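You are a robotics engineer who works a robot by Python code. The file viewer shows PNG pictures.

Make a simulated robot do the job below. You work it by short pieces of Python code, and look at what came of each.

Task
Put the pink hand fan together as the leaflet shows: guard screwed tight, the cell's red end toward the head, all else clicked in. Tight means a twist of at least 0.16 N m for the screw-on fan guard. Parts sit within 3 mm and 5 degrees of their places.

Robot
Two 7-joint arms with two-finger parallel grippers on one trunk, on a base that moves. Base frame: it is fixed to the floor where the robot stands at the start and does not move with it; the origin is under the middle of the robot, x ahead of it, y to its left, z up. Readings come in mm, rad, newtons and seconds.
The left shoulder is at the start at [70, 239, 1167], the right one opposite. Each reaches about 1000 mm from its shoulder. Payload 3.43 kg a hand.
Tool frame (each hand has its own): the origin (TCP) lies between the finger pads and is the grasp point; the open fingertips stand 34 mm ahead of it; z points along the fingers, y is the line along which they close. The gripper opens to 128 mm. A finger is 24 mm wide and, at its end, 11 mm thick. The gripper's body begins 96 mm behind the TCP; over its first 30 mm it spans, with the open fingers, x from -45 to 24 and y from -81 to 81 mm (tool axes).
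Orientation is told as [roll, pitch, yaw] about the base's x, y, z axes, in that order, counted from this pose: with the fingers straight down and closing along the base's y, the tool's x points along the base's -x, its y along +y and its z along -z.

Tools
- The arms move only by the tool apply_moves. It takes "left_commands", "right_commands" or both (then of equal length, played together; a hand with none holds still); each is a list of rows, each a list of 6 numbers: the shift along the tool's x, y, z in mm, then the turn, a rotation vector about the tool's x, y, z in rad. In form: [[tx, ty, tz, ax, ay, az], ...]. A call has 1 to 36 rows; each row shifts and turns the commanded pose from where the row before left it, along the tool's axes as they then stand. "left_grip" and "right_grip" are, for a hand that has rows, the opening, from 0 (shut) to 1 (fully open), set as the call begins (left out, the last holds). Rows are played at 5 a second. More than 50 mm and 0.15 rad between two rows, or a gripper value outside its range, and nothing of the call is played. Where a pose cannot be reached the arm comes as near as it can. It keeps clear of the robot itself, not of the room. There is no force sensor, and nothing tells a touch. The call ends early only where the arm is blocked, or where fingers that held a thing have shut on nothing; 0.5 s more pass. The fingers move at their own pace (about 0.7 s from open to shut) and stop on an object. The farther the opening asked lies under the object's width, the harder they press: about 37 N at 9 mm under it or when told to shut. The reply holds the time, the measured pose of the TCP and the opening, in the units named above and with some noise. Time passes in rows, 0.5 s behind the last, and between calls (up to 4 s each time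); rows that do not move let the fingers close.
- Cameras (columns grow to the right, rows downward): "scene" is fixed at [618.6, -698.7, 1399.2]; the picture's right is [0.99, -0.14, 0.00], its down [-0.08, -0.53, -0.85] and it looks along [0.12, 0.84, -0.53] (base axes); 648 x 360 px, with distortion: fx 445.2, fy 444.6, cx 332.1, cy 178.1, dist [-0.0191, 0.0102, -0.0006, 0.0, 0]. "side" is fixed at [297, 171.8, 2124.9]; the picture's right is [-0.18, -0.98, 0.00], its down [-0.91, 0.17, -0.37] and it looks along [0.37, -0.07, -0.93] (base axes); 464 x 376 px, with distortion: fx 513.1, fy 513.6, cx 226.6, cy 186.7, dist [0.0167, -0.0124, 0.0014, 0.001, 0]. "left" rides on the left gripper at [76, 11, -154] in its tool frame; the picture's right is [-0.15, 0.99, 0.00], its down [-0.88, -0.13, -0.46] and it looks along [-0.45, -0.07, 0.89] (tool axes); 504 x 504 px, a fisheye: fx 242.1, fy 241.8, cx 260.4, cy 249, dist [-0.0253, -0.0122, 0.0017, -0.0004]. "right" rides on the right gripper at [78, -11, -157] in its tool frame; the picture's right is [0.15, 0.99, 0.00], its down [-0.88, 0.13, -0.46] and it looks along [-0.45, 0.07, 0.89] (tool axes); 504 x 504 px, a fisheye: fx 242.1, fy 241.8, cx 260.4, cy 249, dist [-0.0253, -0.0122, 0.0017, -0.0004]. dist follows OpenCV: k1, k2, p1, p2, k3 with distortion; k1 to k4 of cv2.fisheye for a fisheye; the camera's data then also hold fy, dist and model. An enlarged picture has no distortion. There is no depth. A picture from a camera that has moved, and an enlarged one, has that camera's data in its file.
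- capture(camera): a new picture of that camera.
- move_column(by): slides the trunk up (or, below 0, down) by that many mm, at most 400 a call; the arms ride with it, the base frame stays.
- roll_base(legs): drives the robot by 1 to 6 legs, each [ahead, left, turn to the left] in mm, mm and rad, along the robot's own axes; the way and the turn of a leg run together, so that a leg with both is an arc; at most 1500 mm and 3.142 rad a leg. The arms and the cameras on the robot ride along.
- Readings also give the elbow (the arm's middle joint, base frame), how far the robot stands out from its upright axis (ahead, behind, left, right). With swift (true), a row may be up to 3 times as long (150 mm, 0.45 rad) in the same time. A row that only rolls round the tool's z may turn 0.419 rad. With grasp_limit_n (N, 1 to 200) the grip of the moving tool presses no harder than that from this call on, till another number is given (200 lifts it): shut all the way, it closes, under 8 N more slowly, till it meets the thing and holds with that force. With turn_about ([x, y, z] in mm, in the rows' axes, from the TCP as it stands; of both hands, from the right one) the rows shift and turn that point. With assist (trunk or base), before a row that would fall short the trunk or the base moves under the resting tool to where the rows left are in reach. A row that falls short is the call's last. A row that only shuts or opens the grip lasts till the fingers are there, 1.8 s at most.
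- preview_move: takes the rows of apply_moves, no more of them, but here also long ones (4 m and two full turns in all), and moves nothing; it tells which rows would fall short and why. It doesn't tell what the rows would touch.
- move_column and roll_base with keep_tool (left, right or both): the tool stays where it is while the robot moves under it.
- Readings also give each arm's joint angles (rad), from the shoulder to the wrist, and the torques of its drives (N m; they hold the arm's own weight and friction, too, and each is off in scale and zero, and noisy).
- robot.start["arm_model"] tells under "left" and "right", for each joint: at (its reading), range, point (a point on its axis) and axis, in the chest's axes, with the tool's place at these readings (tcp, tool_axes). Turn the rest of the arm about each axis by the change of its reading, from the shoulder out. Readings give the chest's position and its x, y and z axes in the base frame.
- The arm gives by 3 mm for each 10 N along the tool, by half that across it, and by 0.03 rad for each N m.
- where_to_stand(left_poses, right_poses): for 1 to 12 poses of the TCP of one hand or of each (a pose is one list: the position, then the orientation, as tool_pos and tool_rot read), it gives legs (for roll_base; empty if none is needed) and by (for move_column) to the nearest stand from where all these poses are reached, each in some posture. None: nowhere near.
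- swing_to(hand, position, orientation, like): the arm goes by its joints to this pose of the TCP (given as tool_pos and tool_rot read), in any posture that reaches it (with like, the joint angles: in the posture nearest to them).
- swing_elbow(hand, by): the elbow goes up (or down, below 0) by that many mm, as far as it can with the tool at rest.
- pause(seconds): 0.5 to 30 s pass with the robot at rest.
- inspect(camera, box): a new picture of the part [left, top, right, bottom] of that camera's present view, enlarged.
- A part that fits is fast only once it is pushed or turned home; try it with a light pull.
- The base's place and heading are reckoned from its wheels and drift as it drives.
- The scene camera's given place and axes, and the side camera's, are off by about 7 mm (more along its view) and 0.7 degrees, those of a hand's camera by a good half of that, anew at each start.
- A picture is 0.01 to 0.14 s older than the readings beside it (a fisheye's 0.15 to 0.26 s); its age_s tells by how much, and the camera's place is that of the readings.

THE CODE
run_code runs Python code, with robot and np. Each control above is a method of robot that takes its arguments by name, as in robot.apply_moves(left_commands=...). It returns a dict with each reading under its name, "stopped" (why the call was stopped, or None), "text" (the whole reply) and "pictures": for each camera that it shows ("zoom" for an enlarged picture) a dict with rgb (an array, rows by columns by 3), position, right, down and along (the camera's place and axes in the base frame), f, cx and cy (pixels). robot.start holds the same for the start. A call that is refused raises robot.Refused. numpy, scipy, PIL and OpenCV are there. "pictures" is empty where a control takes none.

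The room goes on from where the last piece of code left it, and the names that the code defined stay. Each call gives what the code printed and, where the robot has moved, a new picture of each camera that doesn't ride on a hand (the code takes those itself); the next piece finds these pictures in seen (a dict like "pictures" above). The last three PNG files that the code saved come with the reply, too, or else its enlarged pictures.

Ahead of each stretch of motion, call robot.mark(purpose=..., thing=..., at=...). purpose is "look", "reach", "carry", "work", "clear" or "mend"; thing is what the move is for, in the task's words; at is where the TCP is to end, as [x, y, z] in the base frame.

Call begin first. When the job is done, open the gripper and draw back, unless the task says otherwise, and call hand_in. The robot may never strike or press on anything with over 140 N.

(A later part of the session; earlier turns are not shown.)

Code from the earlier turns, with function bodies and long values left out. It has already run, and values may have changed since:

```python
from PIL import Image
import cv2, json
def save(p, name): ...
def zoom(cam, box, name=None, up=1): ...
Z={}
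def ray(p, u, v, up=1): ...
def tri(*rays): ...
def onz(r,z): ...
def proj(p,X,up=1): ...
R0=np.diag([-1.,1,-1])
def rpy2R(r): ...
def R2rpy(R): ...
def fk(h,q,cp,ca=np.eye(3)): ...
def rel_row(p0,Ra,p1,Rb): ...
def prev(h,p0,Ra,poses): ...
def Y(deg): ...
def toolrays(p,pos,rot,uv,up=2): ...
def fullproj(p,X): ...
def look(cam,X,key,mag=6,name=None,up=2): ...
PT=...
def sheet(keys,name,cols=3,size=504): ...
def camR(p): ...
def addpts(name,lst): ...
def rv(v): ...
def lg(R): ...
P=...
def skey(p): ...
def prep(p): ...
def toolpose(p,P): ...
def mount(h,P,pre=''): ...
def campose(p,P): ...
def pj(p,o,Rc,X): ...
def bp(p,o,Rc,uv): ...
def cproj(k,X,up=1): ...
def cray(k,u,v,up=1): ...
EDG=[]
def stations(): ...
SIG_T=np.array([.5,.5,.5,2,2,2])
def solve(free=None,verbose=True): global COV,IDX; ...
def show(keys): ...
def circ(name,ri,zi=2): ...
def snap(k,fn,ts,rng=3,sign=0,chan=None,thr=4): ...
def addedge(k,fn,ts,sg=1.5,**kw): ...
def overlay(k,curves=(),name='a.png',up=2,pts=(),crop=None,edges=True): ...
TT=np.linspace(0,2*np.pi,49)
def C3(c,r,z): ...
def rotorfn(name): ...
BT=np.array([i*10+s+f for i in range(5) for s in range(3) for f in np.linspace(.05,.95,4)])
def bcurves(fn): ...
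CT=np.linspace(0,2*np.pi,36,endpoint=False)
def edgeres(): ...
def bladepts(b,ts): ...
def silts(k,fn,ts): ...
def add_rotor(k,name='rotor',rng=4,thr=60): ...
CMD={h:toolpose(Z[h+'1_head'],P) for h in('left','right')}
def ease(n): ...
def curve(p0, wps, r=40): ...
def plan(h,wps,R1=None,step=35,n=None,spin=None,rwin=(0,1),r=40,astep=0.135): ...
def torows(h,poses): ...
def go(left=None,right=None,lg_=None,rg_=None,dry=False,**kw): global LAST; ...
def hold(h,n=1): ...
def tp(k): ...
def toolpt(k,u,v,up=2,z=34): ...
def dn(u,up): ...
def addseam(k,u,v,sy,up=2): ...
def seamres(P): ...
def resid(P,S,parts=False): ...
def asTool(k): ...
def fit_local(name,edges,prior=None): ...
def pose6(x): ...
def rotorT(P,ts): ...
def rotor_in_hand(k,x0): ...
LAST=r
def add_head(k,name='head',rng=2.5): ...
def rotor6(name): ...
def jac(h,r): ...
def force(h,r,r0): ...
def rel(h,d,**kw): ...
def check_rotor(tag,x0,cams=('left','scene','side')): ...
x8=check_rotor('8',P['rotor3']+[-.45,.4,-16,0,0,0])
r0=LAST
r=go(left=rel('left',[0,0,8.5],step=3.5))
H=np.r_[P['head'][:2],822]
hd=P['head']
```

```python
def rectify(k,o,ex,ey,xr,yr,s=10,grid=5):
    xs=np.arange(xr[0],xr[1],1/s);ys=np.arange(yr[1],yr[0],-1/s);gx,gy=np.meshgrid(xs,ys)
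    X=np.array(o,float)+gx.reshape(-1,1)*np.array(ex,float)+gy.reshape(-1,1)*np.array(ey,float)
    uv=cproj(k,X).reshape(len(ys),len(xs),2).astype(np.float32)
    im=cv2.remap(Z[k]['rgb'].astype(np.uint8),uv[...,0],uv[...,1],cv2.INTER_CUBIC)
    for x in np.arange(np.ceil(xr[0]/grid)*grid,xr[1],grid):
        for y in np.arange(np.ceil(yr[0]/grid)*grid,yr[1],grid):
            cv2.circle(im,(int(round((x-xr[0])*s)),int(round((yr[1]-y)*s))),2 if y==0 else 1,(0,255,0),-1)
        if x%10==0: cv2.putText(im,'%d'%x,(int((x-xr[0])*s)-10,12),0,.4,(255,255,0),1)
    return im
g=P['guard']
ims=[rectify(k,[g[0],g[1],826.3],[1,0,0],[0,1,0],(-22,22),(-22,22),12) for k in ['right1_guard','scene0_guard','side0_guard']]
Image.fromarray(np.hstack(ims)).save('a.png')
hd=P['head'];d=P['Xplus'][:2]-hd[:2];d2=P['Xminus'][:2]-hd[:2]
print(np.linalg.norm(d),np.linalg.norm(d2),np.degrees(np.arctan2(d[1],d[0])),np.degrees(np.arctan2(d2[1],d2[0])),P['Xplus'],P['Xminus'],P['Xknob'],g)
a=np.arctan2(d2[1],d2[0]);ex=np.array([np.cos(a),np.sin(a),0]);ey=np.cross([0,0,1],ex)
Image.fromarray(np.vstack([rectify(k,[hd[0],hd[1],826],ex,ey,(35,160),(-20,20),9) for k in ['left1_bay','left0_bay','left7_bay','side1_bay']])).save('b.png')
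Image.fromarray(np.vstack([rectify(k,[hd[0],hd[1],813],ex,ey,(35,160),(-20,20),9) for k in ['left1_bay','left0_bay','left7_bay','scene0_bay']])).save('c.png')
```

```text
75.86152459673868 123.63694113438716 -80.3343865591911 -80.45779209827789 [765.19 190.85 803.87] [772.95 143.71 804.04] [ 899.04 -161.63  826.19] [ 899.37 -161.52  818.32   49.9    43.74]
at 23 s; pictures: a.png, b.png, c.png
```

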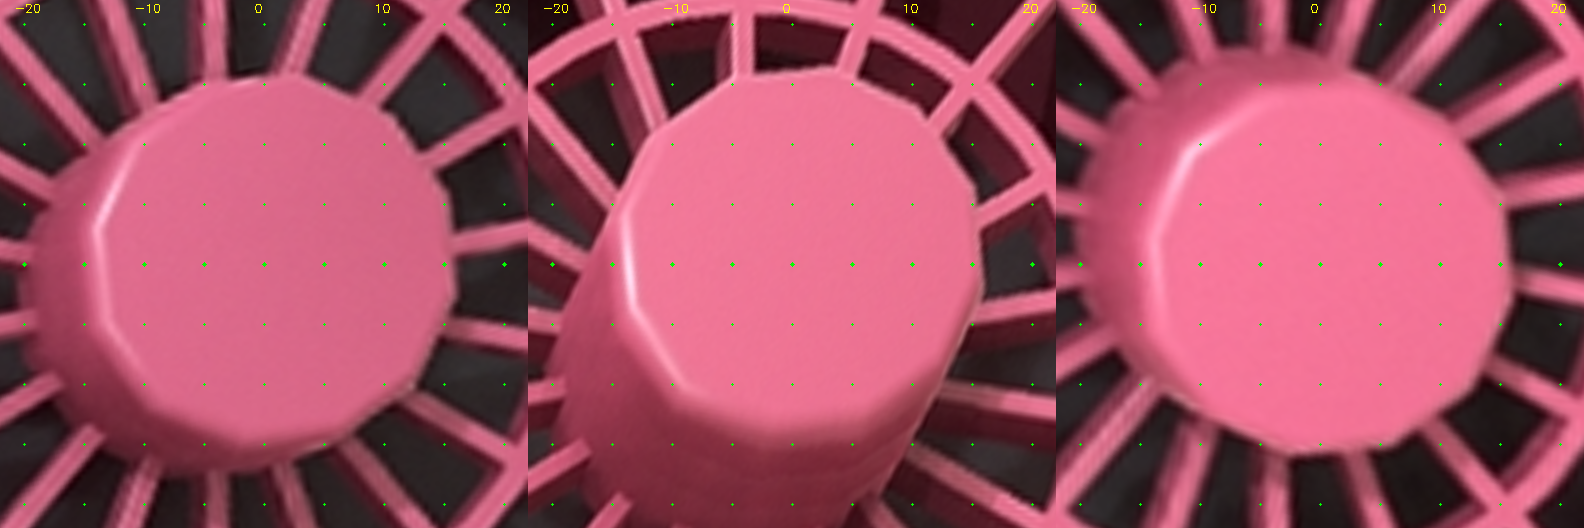

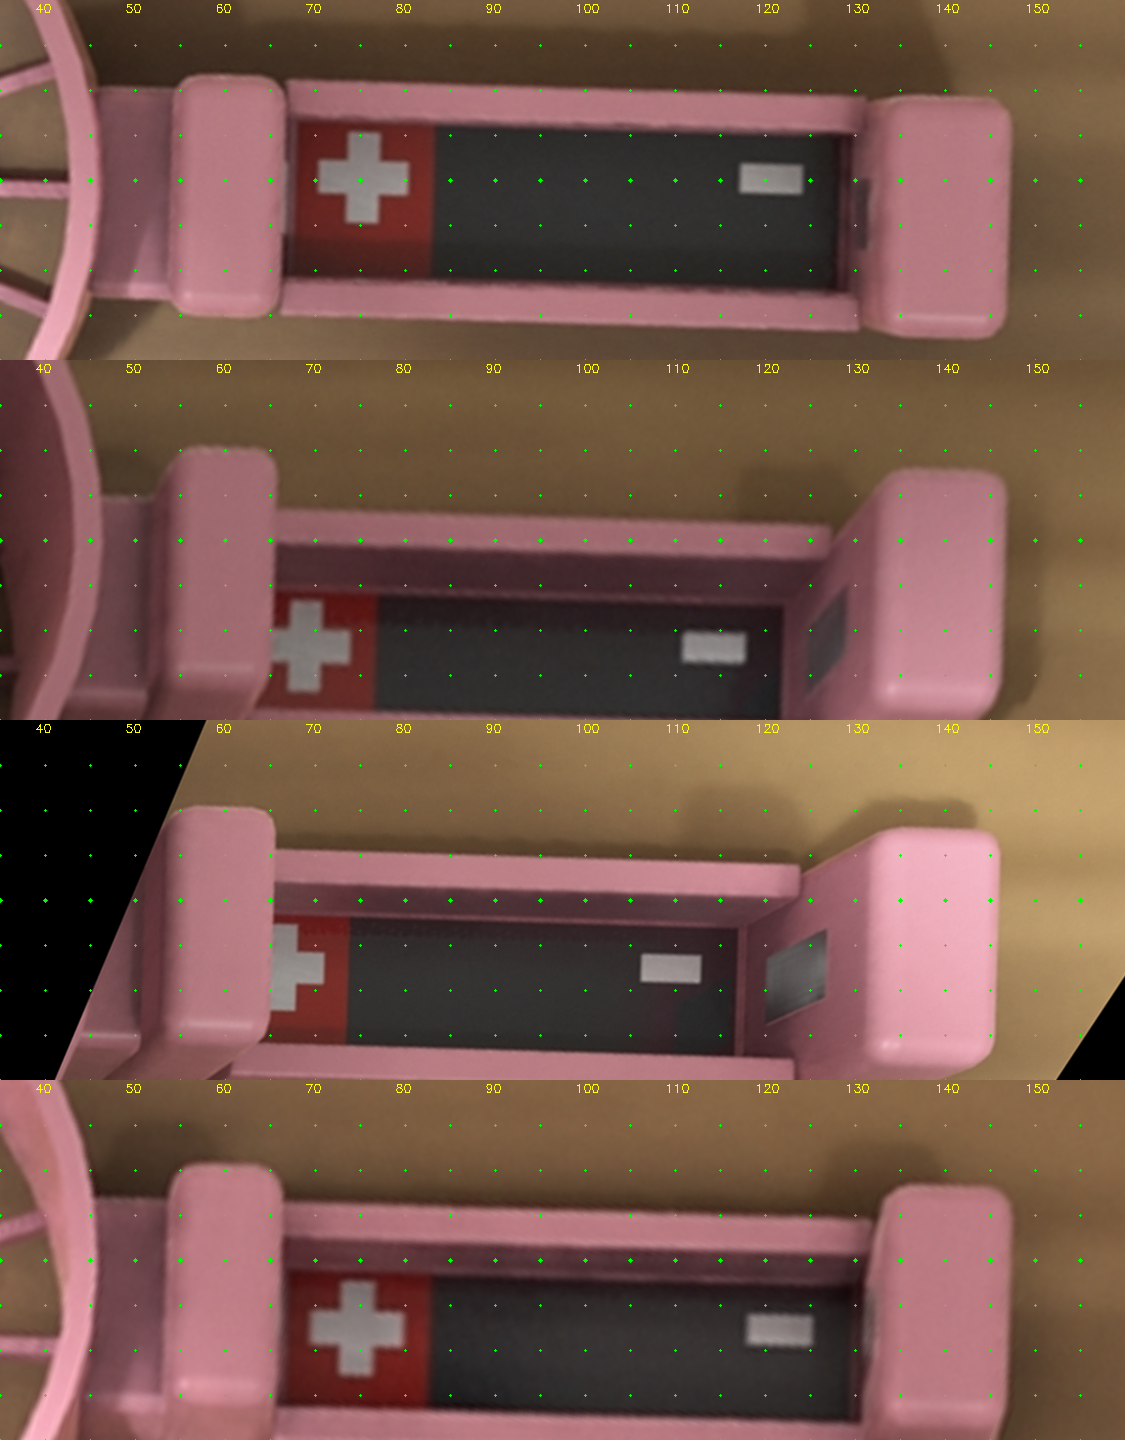

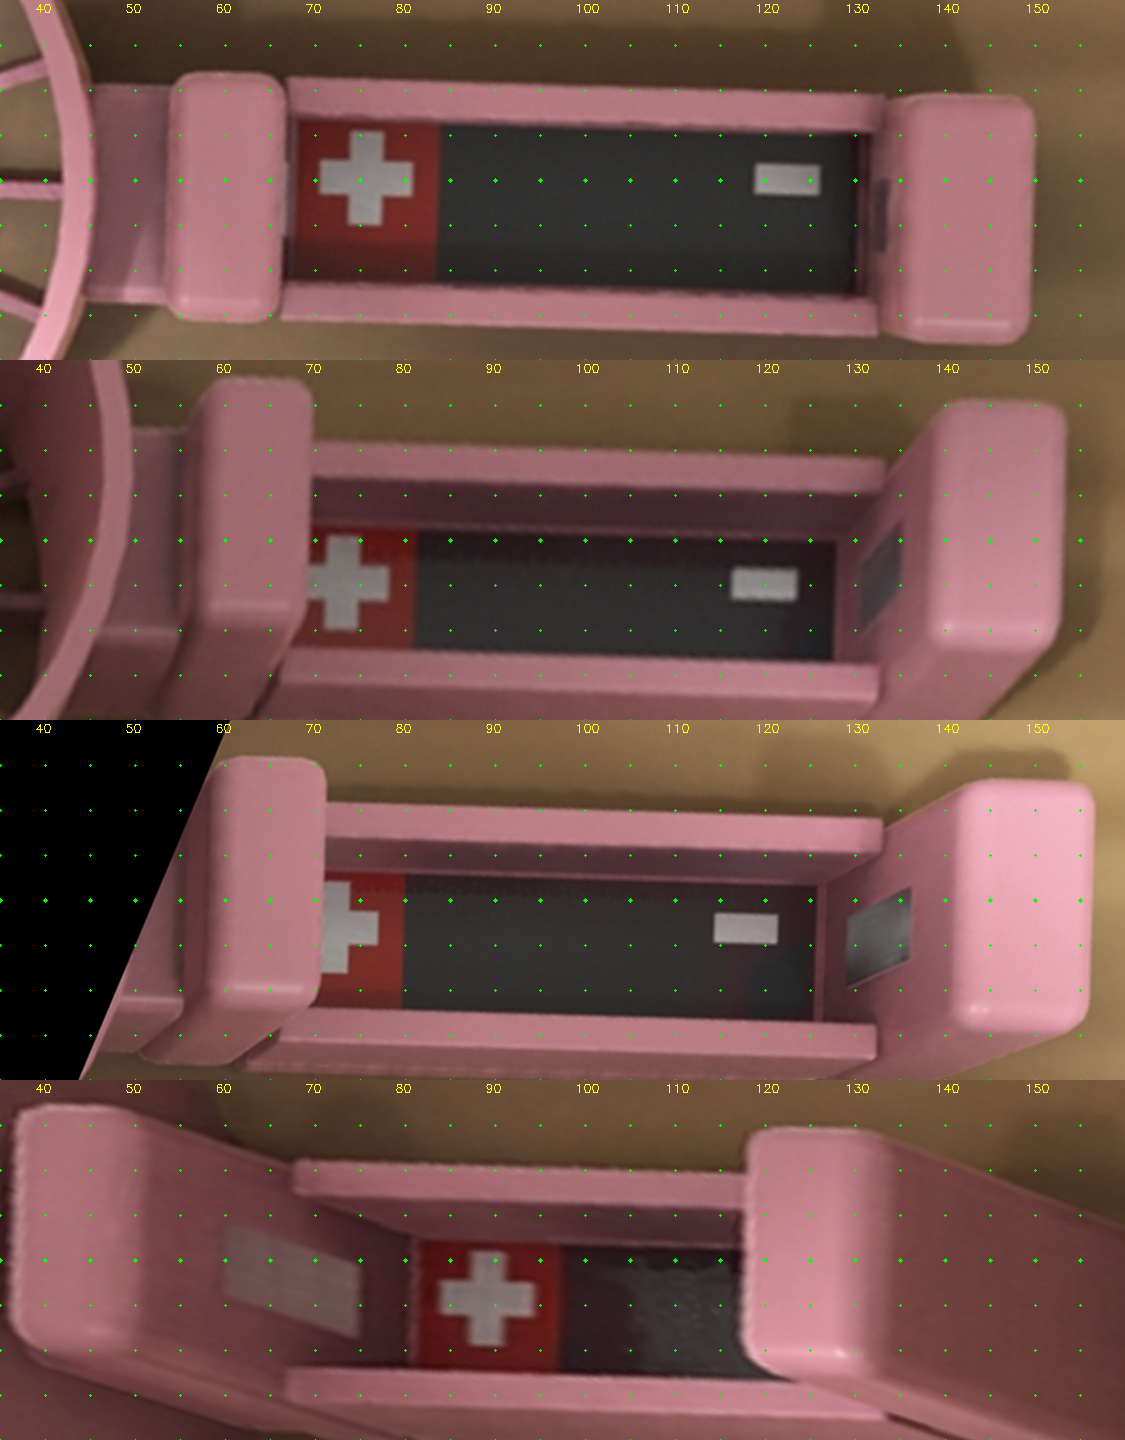

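```python
g=P['guard']
go(left=rel('left',[0,0,-5],step=3))
robot.mark(purpose='clear',thing='fan rotor',at=[752,265,895])
go(left=hold('left'),lg_=46)
pl=plan('left',[[753,266.5,915],[g[0],g[1],915],[g[0],g[1],880]],Y(127),spin=127,step=38,r=45,rwin=(0.05,0.97))
if 'every row' in go(left=pl,dry=True):
    robot.mark(purpose='reach',thing='fan guard',at=[g[0],g[1],854])
    go(left=pl)
    look('left',g[:3],'left11_guard',mag=3.5,name='a.png')
    for k in ['cover','cell','head']: look('left',PT[k],'left11_'+k)
    for cam in ['scene','side','right']:
        for k in ['head','bay']: look(cam,PT[k],cam+'11_'+k)
    sheet(['left11_cover','left11_cell','left11_head','side11_bay','right11_bay','scene11_bay'],'b.png')
```

```text
t 23.7 rows 2 stopped None
  left pos [750.7, 264.9, 855.0] rot [-0.003, -0.005, 0.005] w 16.5 err [-2.25 -1.7   1.5 ] [-2.99 -5.01  4.99]
   q [1.806, 1.068, -2.098, 2.091, -1.637, 1.232, -2.135] tau [13.99, -2.91, 5.5, -0.8, 0.01, -0.26, -0.17] elbow [545.6, 515.2, 1205.5] chest [253.8, -86.7, 1166.8]
t 24.3 rows 1 stopped None
  left pos [751.4, 266.6, 853.2] rot [-0.005, -0.003, 0.005] w 45.7 err [-1.55  0.   -0.3 ] [-4.99 -3.01  4.99]
   q [1.805, 1.068, -2.098, 2.089, -1.637, 1.229, -2.138] tau [15.01, -1.66, 5.72, 2.0, 0.14, -0.27, 0.01] elbow [546.6, 517.5, 1202.6] chest [254.1, -86.3, 1166.6]
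21 rows: every row is in reach
t 29.2 rows 21 stopped None
  left pos [899.0, -164.4, 880.5] rot [-0.003, 0.005, 2.218] w 45.7 err [-0.37 -2.88  0.5 ] [-2.18 -5.41  1.44]
   q [1.74, -0.005, -1.997, 1.279, -1.278, 1.216, 0.269] tau [26.29, 1.96, 7.08, -2.08, 0.1, -0.5, -0.2] elbow [745.4, 123.0, 1227.6] chest [257.1, -88.7, 1166.4]
at 29 s; pictures: scene, side, a.png, b.png
```

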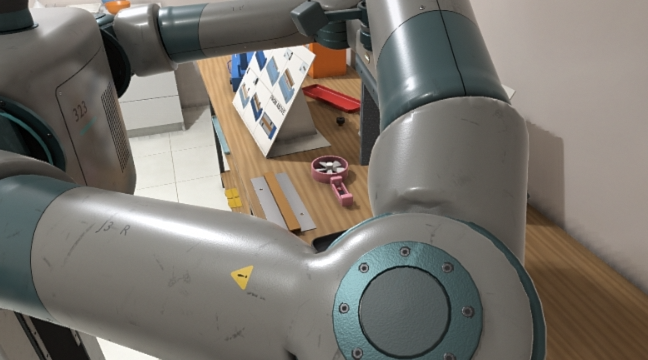

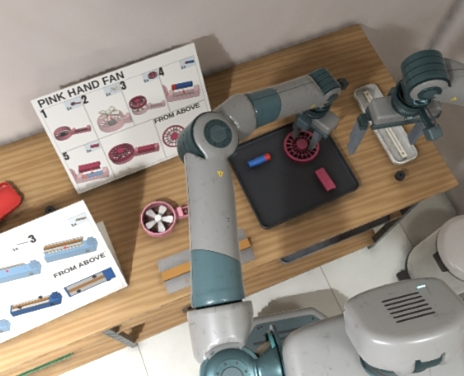

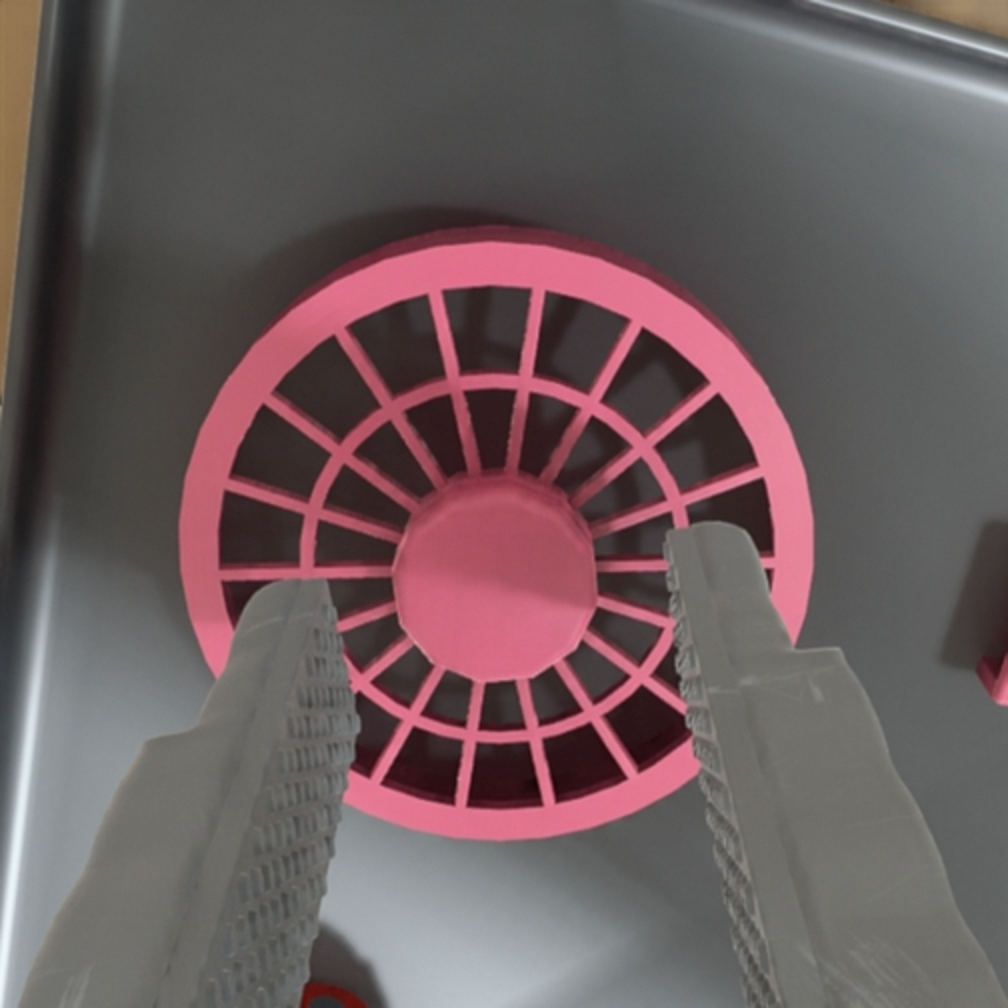

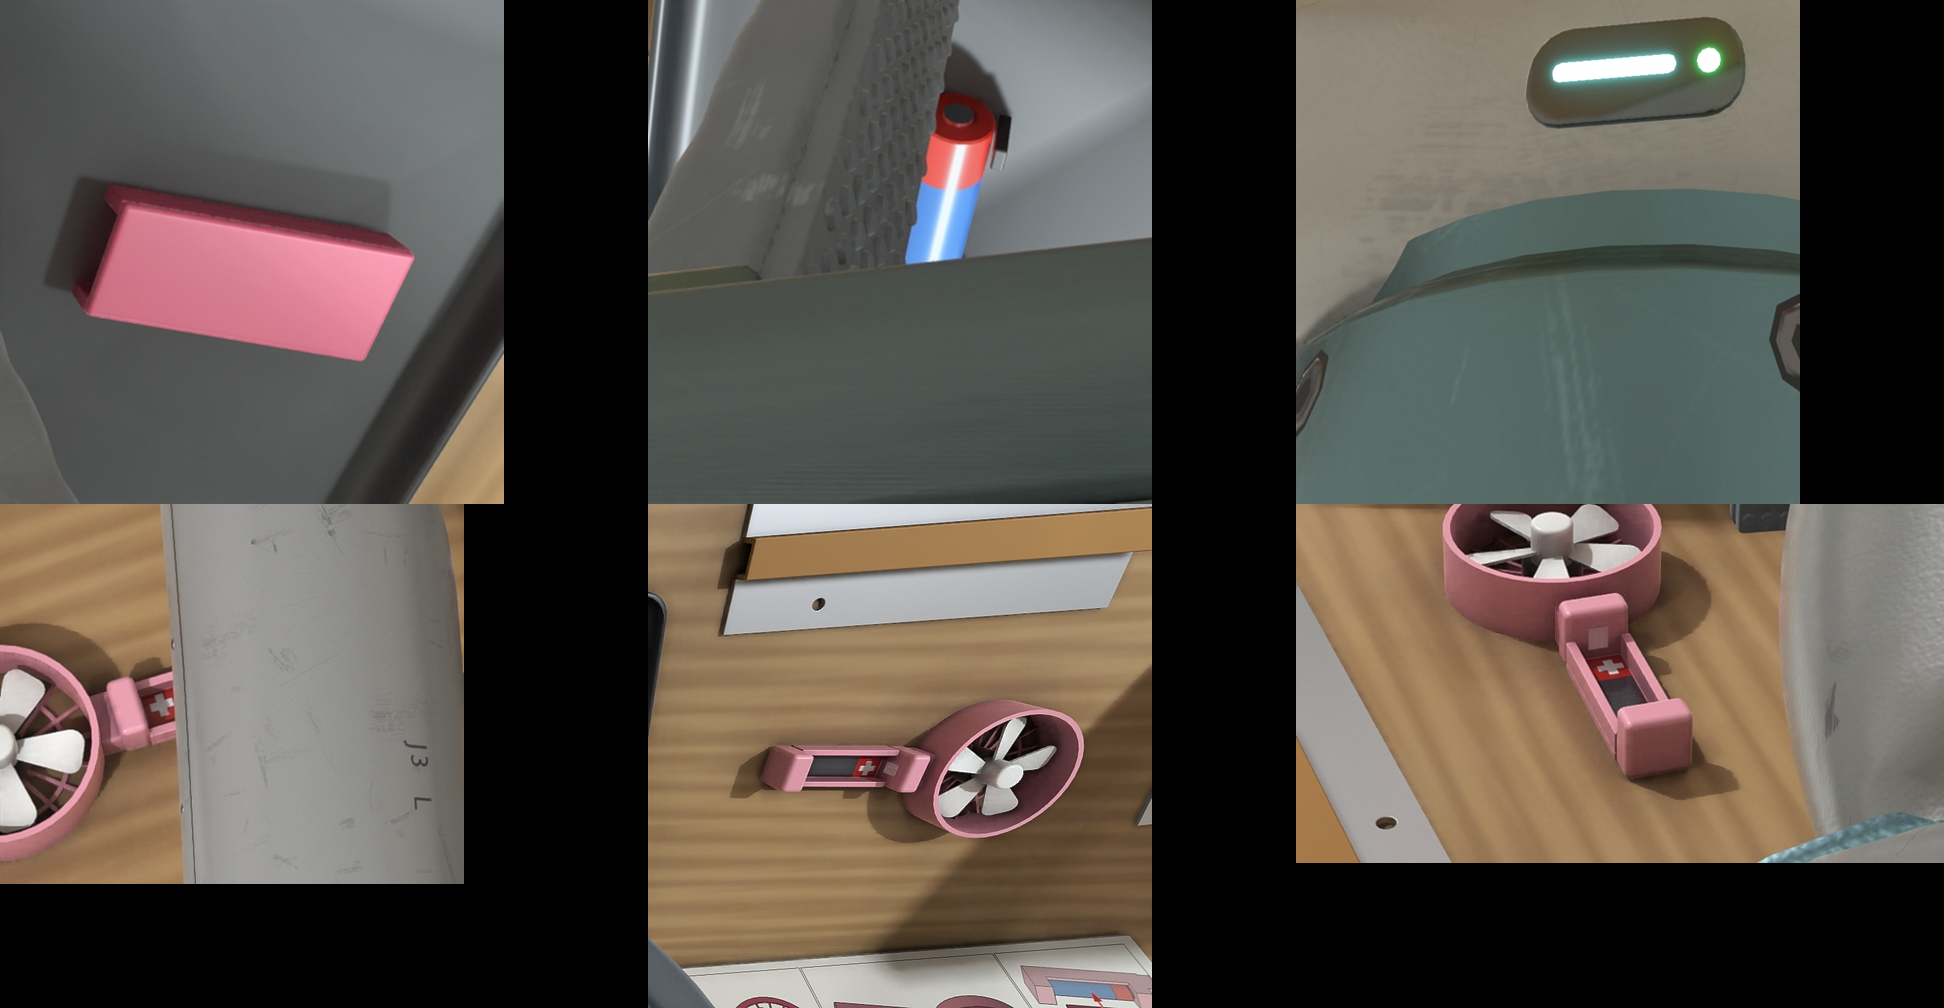

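```python
addpts('c1',[('left11_cover',88,314)]);addpts('c2',[('left11_cover',126,205)]);addpts('c3',[('left11_cover',413,256)]);addpts('c4',[('left11_cover',363,361)])
s=skey(Z['left11_guard']);solve(free=[s],verbose=False)
n0=len(EDG)
for rng in (6,2.5):
    del EDG[n0:];add_head('left11_guard','guard',rng=rng);solve(free=[s],verbose=False)
solve();show(['head','guard','left',s]);t,R=tp('left11_guard');g=P['guard']
Image.fromarray(rectify('left11_guard',[g[0],g[1],825.5],R[:,1],R[:,0],(-22,22),(-22,22),20)).save('a.png')
# body model: pose (x,y,ztable,yaw); shape
P['body']=np.r_[P['head'][:2],P['head'][2]-27.5,-82.15]
def B2W(b,X): return np.atleast_2d(X)@rv([0,0,np.radians(b[3])]).T+b[:3]
def bodycurves(b):
    cs=[C3([0,0],45.9,27.5),C3([0,0],42.75,27.5)]
    for s in(-1,1): cs.append([[66.6,9.35*s,13],[132.9,9.35*s,13],[132.9,13.3*s,13],[66.6,13.3*s,13],[66.6,9.35*s,13]])
    for a,c_ in[(54,66.4),(133,148)]: cs.append([[a,-13.3,24.5],[c_,-13.3,24.5],[c_,13.3,24.5],[a,13.3,24.5],[a,-13.3,24.5]])
    return [B2W(b,np.array(c_,float)) for c_ in cs]
Image.fromarray(np.hstack([overlay(k,bodycurves(P['body']),None,3,crop=(380,0,1280,900),edges=False) for k in('scene0_bay','scene11_bay')])).save('b.png')
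Image.fromarray(np.hstack([overlay(k,bodycurves(P['body']),None,2,edges=False) for k in('left1_bay','left7_bay')])).save('c.png')
```

```text
rms pts 0.64895640594552 fing 0.462172804158153
  out ('c1', 'side0_cover', 171, 144) [ 1.74 -2.06]
  out ('hub', 'side0_rotor', 234, 186) [-2.21  0.31]
head [752.71 265.55 827.18  45.93  42.75] +- [0.31 0.29 0.51 0.05 0.05]
guard [ 899.7  -161.7   817.81   49.91   43.75] +- [0.26 0.22 0.51 0.06 0.07]
left [ 8.    3.36 -6.88 -0.05  0.97 -2.93] +- [0.34 0.24 0.43 1.   1.35 0.87]
S_left_29.2 [-0.63  0.06  0.12  1.45 -0.39  0.61] +- [0.29 0.27 0.3  1.36 1.35 1.22]
left11_guard tool [ 898.37 -164.34  880.62] rpy mrad [  -4.19    4.08 2218.6 ] tips [ 898.57 -164.36  846.62]
at 29 s; pictures: a.png, b.png
```

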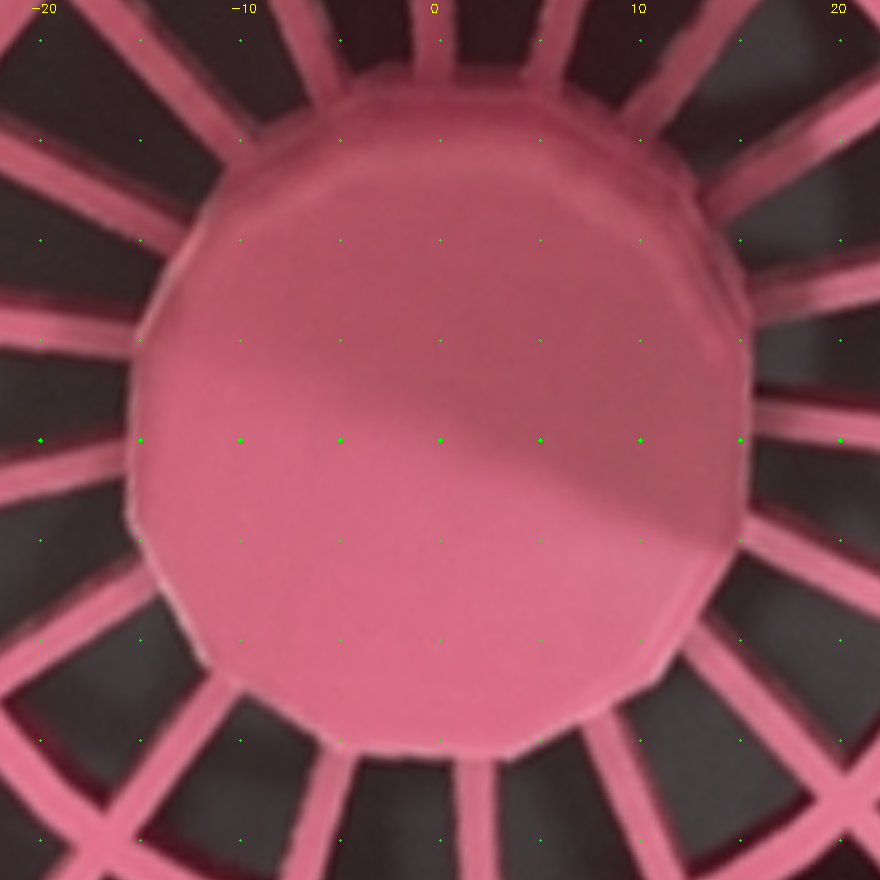

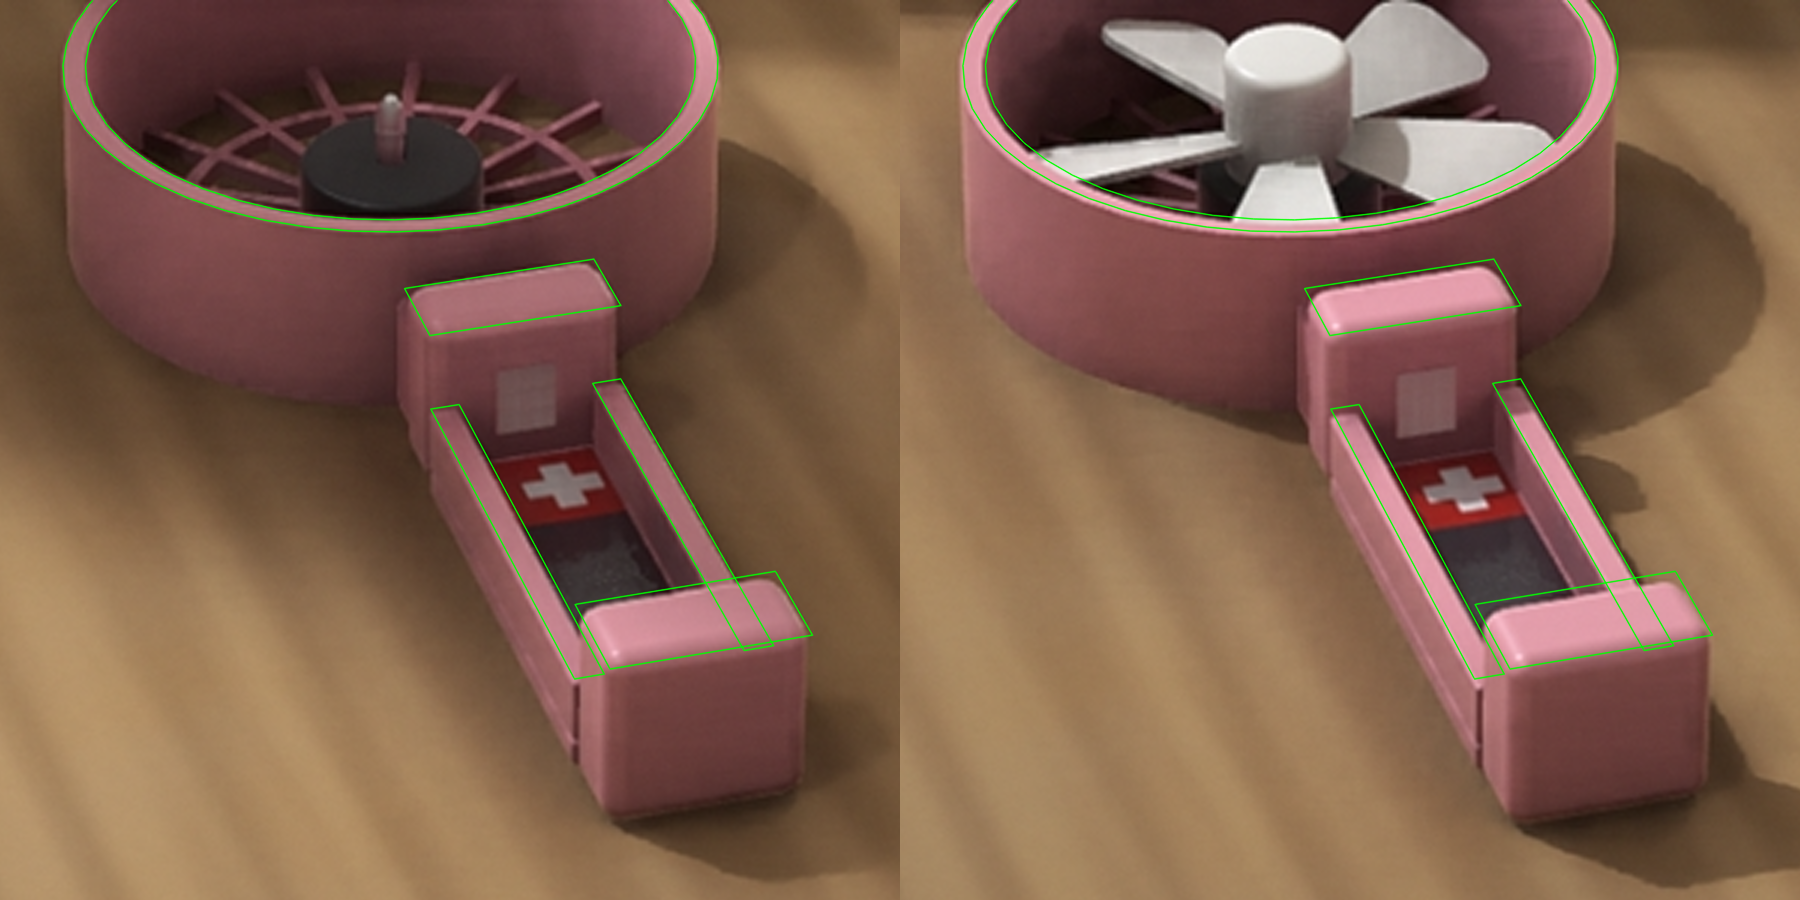

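```python
CMD['left']=(t+[0.2,0,-0.3],CMD['left'][1])
pl=plan('left',[[g[0],g[1],866],[g[0],g[1],856]],Y(124.9),step=9,r=5)+[(np.array([g[0],g[1],853.6]),Y(124.9))]
r=go(left=pl)
go(left=hold('left'),lg_=0,grasp_limit_n=15)
look('left',g[:3],'left12_guard',mag=3.3)
def guard_in_hand(k,x0=(0,0,36)):
    kt=asTool(k);P['_g']=np.r_[x0[:3],0,0,0].astype(float)
    def mk(rad):
        def fn(P,ts):
            t,R=pose6(P['_g']);return np.c_[rad*np.cos(ts),rad*np.sin(ts),0*ts]@R.T@R0.T+t
        return fn
    ts=np.linspace(0,2*np.pi,120,endpoint=False)
    for rng in (9,4,2):
        e=[(kt,mk(rad))+snap(kt,mk(rad),ts,rng=rng,sign=sg,chan=ch,thr=12) for rad,sg,ch in[(P['guard'][3],-1,[1,-1,.5]),(P['guard'][4],1,[1,0,0])]]
        o=fit_local('_g',e,(np.r_[x0[:3],0,0,0],np.array([50,50,50,.01,20,20])))
    print('guard in hand',*o);im=overlay(kt,[mk(P['guard'][i])(P,TT) for i in(3,4)],None,2);return P.pop('_g'),im
g12,im=guard_in_hand('left12_guard');Image.fromarray(im).save('a.png')
```

```text
t 31.9 rows 7 stopped None
  left pos [901.3, -159.6, 854.1] rot [-0.002, -0.001, 2.183] w 45.7 err [1.6 2.1 0.5] [ 1.97 -1.07  3.08]
   q [1.702, -0.007, -2.014, 1.262, -1.3, 1.194, 0.225] tau [27.01, 2.65, 6.43, -0.96, 0.09, -0.35, -0.01] elbow [746.2, 121.3, 1208.9] chest [257.1, -88.7, 1166.4]
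t 33.3 rows 1 stopped None
  left pos [899.4, -158.9, 853.7] rot [-0.001, 0.002, 2.184] w 30.1 err [-0.3  2.8  0.1] [-1.06 -1.97  4.08]
   q [1.702, -0.003, -2.014, 1.269, -1.304, 1.189, 0.23] tau [25.41, 2.87, 6.11, -2.41, 0.36, -0.3, -0.09] elbow [745.2, 127.0, 1210.8] chest [257.1, -88.7, 1166.4]
guard in hand [ 1.14 -0.16 35.7   0.   -0.16 -0.14] [0.05 0.04 0.17 0.01 0.24 0.18] 0.23351241642547485 182
at 33 s; pictures: scene, side, a.png
```

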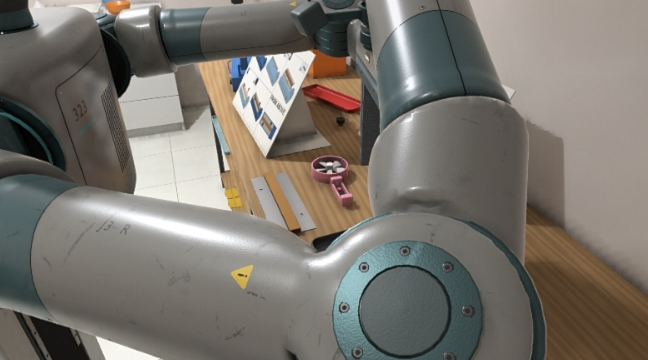

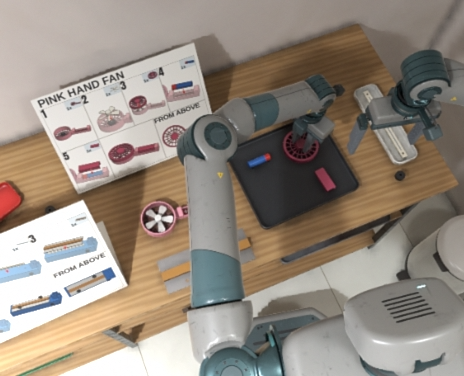

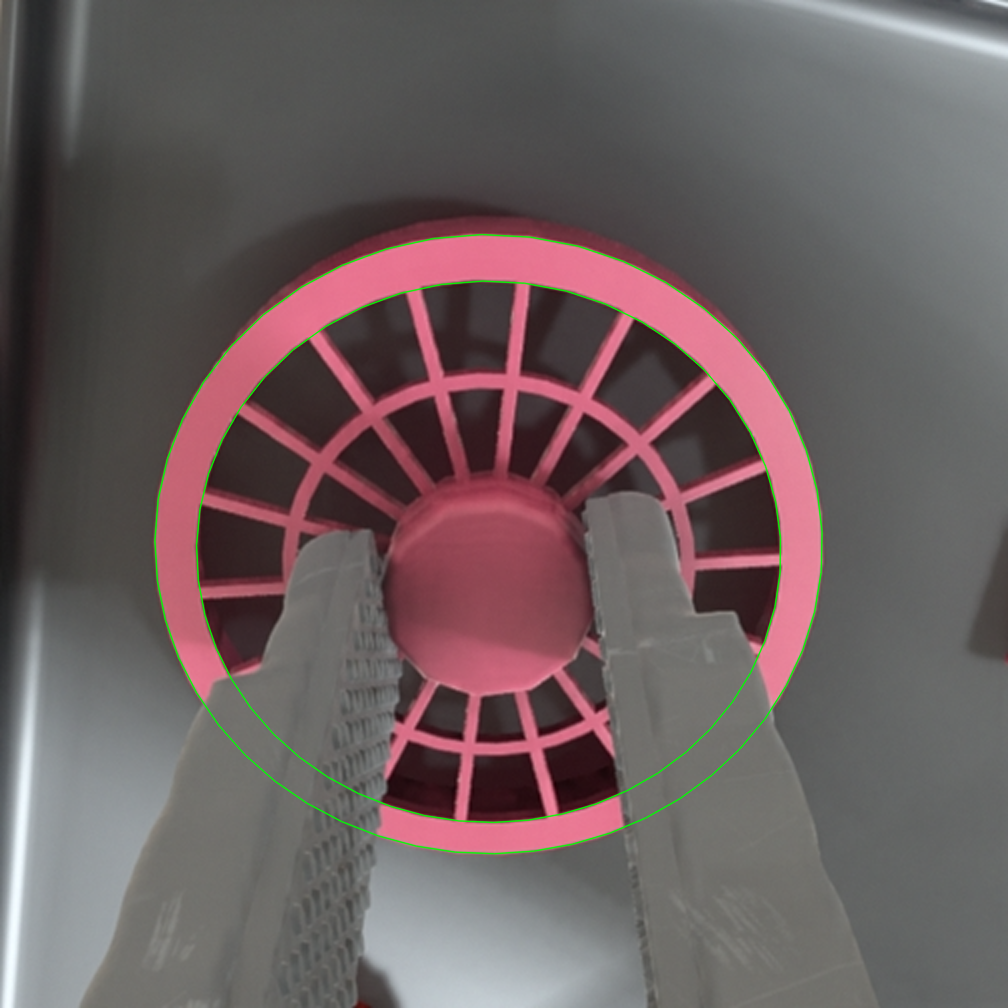

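```python
CMD['left']=(CMD['left'][0]+[0.6,2.5,0],CMD['left'][1])
b=P['body'].copy();b[:2]+=[-0.3,-0.8];BODY=b
u=np.array([np.cos(np.radians(b[3])),np.sin(np.radians(b[3])),0]);v=np.cross([0,0,1],u)
RH=rv(v*np.radians(40))@Y(b[3]);print(RH[:,2],u)
tipH=B2W(b,[130,0,12.0])[0];pH=tipH-34*RH[:,2];print(pH)
YL=280
tg=np.r_[b[:2],886]-Y(YL)@np.r_[g12[:2],0]
p0=CMD['left'][0]
pl=plan('left',[[p0[0],p0[1],908],[tg[0],tg[1],908],tg],Y(YL),spin=YL-124.9,step=38,r=40,rwin=(0.04,0.97),astep=.14)
pr=plan('right',[pH-170*RH[:,2],pH-45*RH[:,2]],RH,step=38,r=90,rwin=(0,0.92))
print(len(pl),len(pr));pr=hold('right',max(10,len(pl)-len(pr)))+pr
if 'every row' in go(left=pl,right=pr,dry=True):
    robot.mark(purpose='carry',thing='fan guard',at=list(tg))
    go(left=pl,right=pr,rg_=50)
    H=np.r_[b[:2],835]
    look('left',H,'left13_head',mag=3,name='a.png');look('right',B2W(b,[110,0,15])[0],'right13_bay',mag=3);look('right',H,'right13_head',mag=5);look('scene',H,'scene13_head');look('side',H,'side13_head')
    for cam in('left','right'):
        for k in ['plate','plate2']: look(cam,PT[k],cam+'13_'+k)
    overlay('right13_bay',bodycurves(b),'b.png')
    sheet(['right13_head','side13_head','left13_plate','left13_plate2','right13_plate','right13_plate2'],'c.png')
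```

```text
[-0.09  0.64 -0.77] [ 0.14 -0.99  0.  ]
[773.15 114.32 837.73]
24 16
26 rows: every row is in reach
t 39.7 rows 26 stopped None
  left pos [751.0, 262.8, 884.2] rot [0.004, -0.002, -1.394] w 30.1 err [-1.77 -0.86 -1.8 ] [-1.27 -4.29  2.27]
   q [1.923, 1.051, -2.155, 2.107, -1.567, 1.244, 2.747] tau [15.57, -4.26, 7.27, 0.56, 0.12, -0.5, -0.04] elbow [545.8, 511.8, 1230.2] chest [256.4, -85.6, 1165.2]
  right pos [777.3, 85.4, 871.6] rot [-0.004, 0.699, -1.437] w 50.1 err [ 0.2  -0.27 -0.6 ] [ 0.45  3.15 -0.64]
   q [1.265, 0.246, -1.471, 1.733, -1.672, 0.963, -0.293] tau [28.11, 1.1, 11.35, 5.16, 0.47, -0.41, 0.46] elbow [725.5, -396.2, 1040.6] chest [256.4, -85.6, 1165.2]
at 40 s; pictures: scene, side, a.png, b.png, c.png
```

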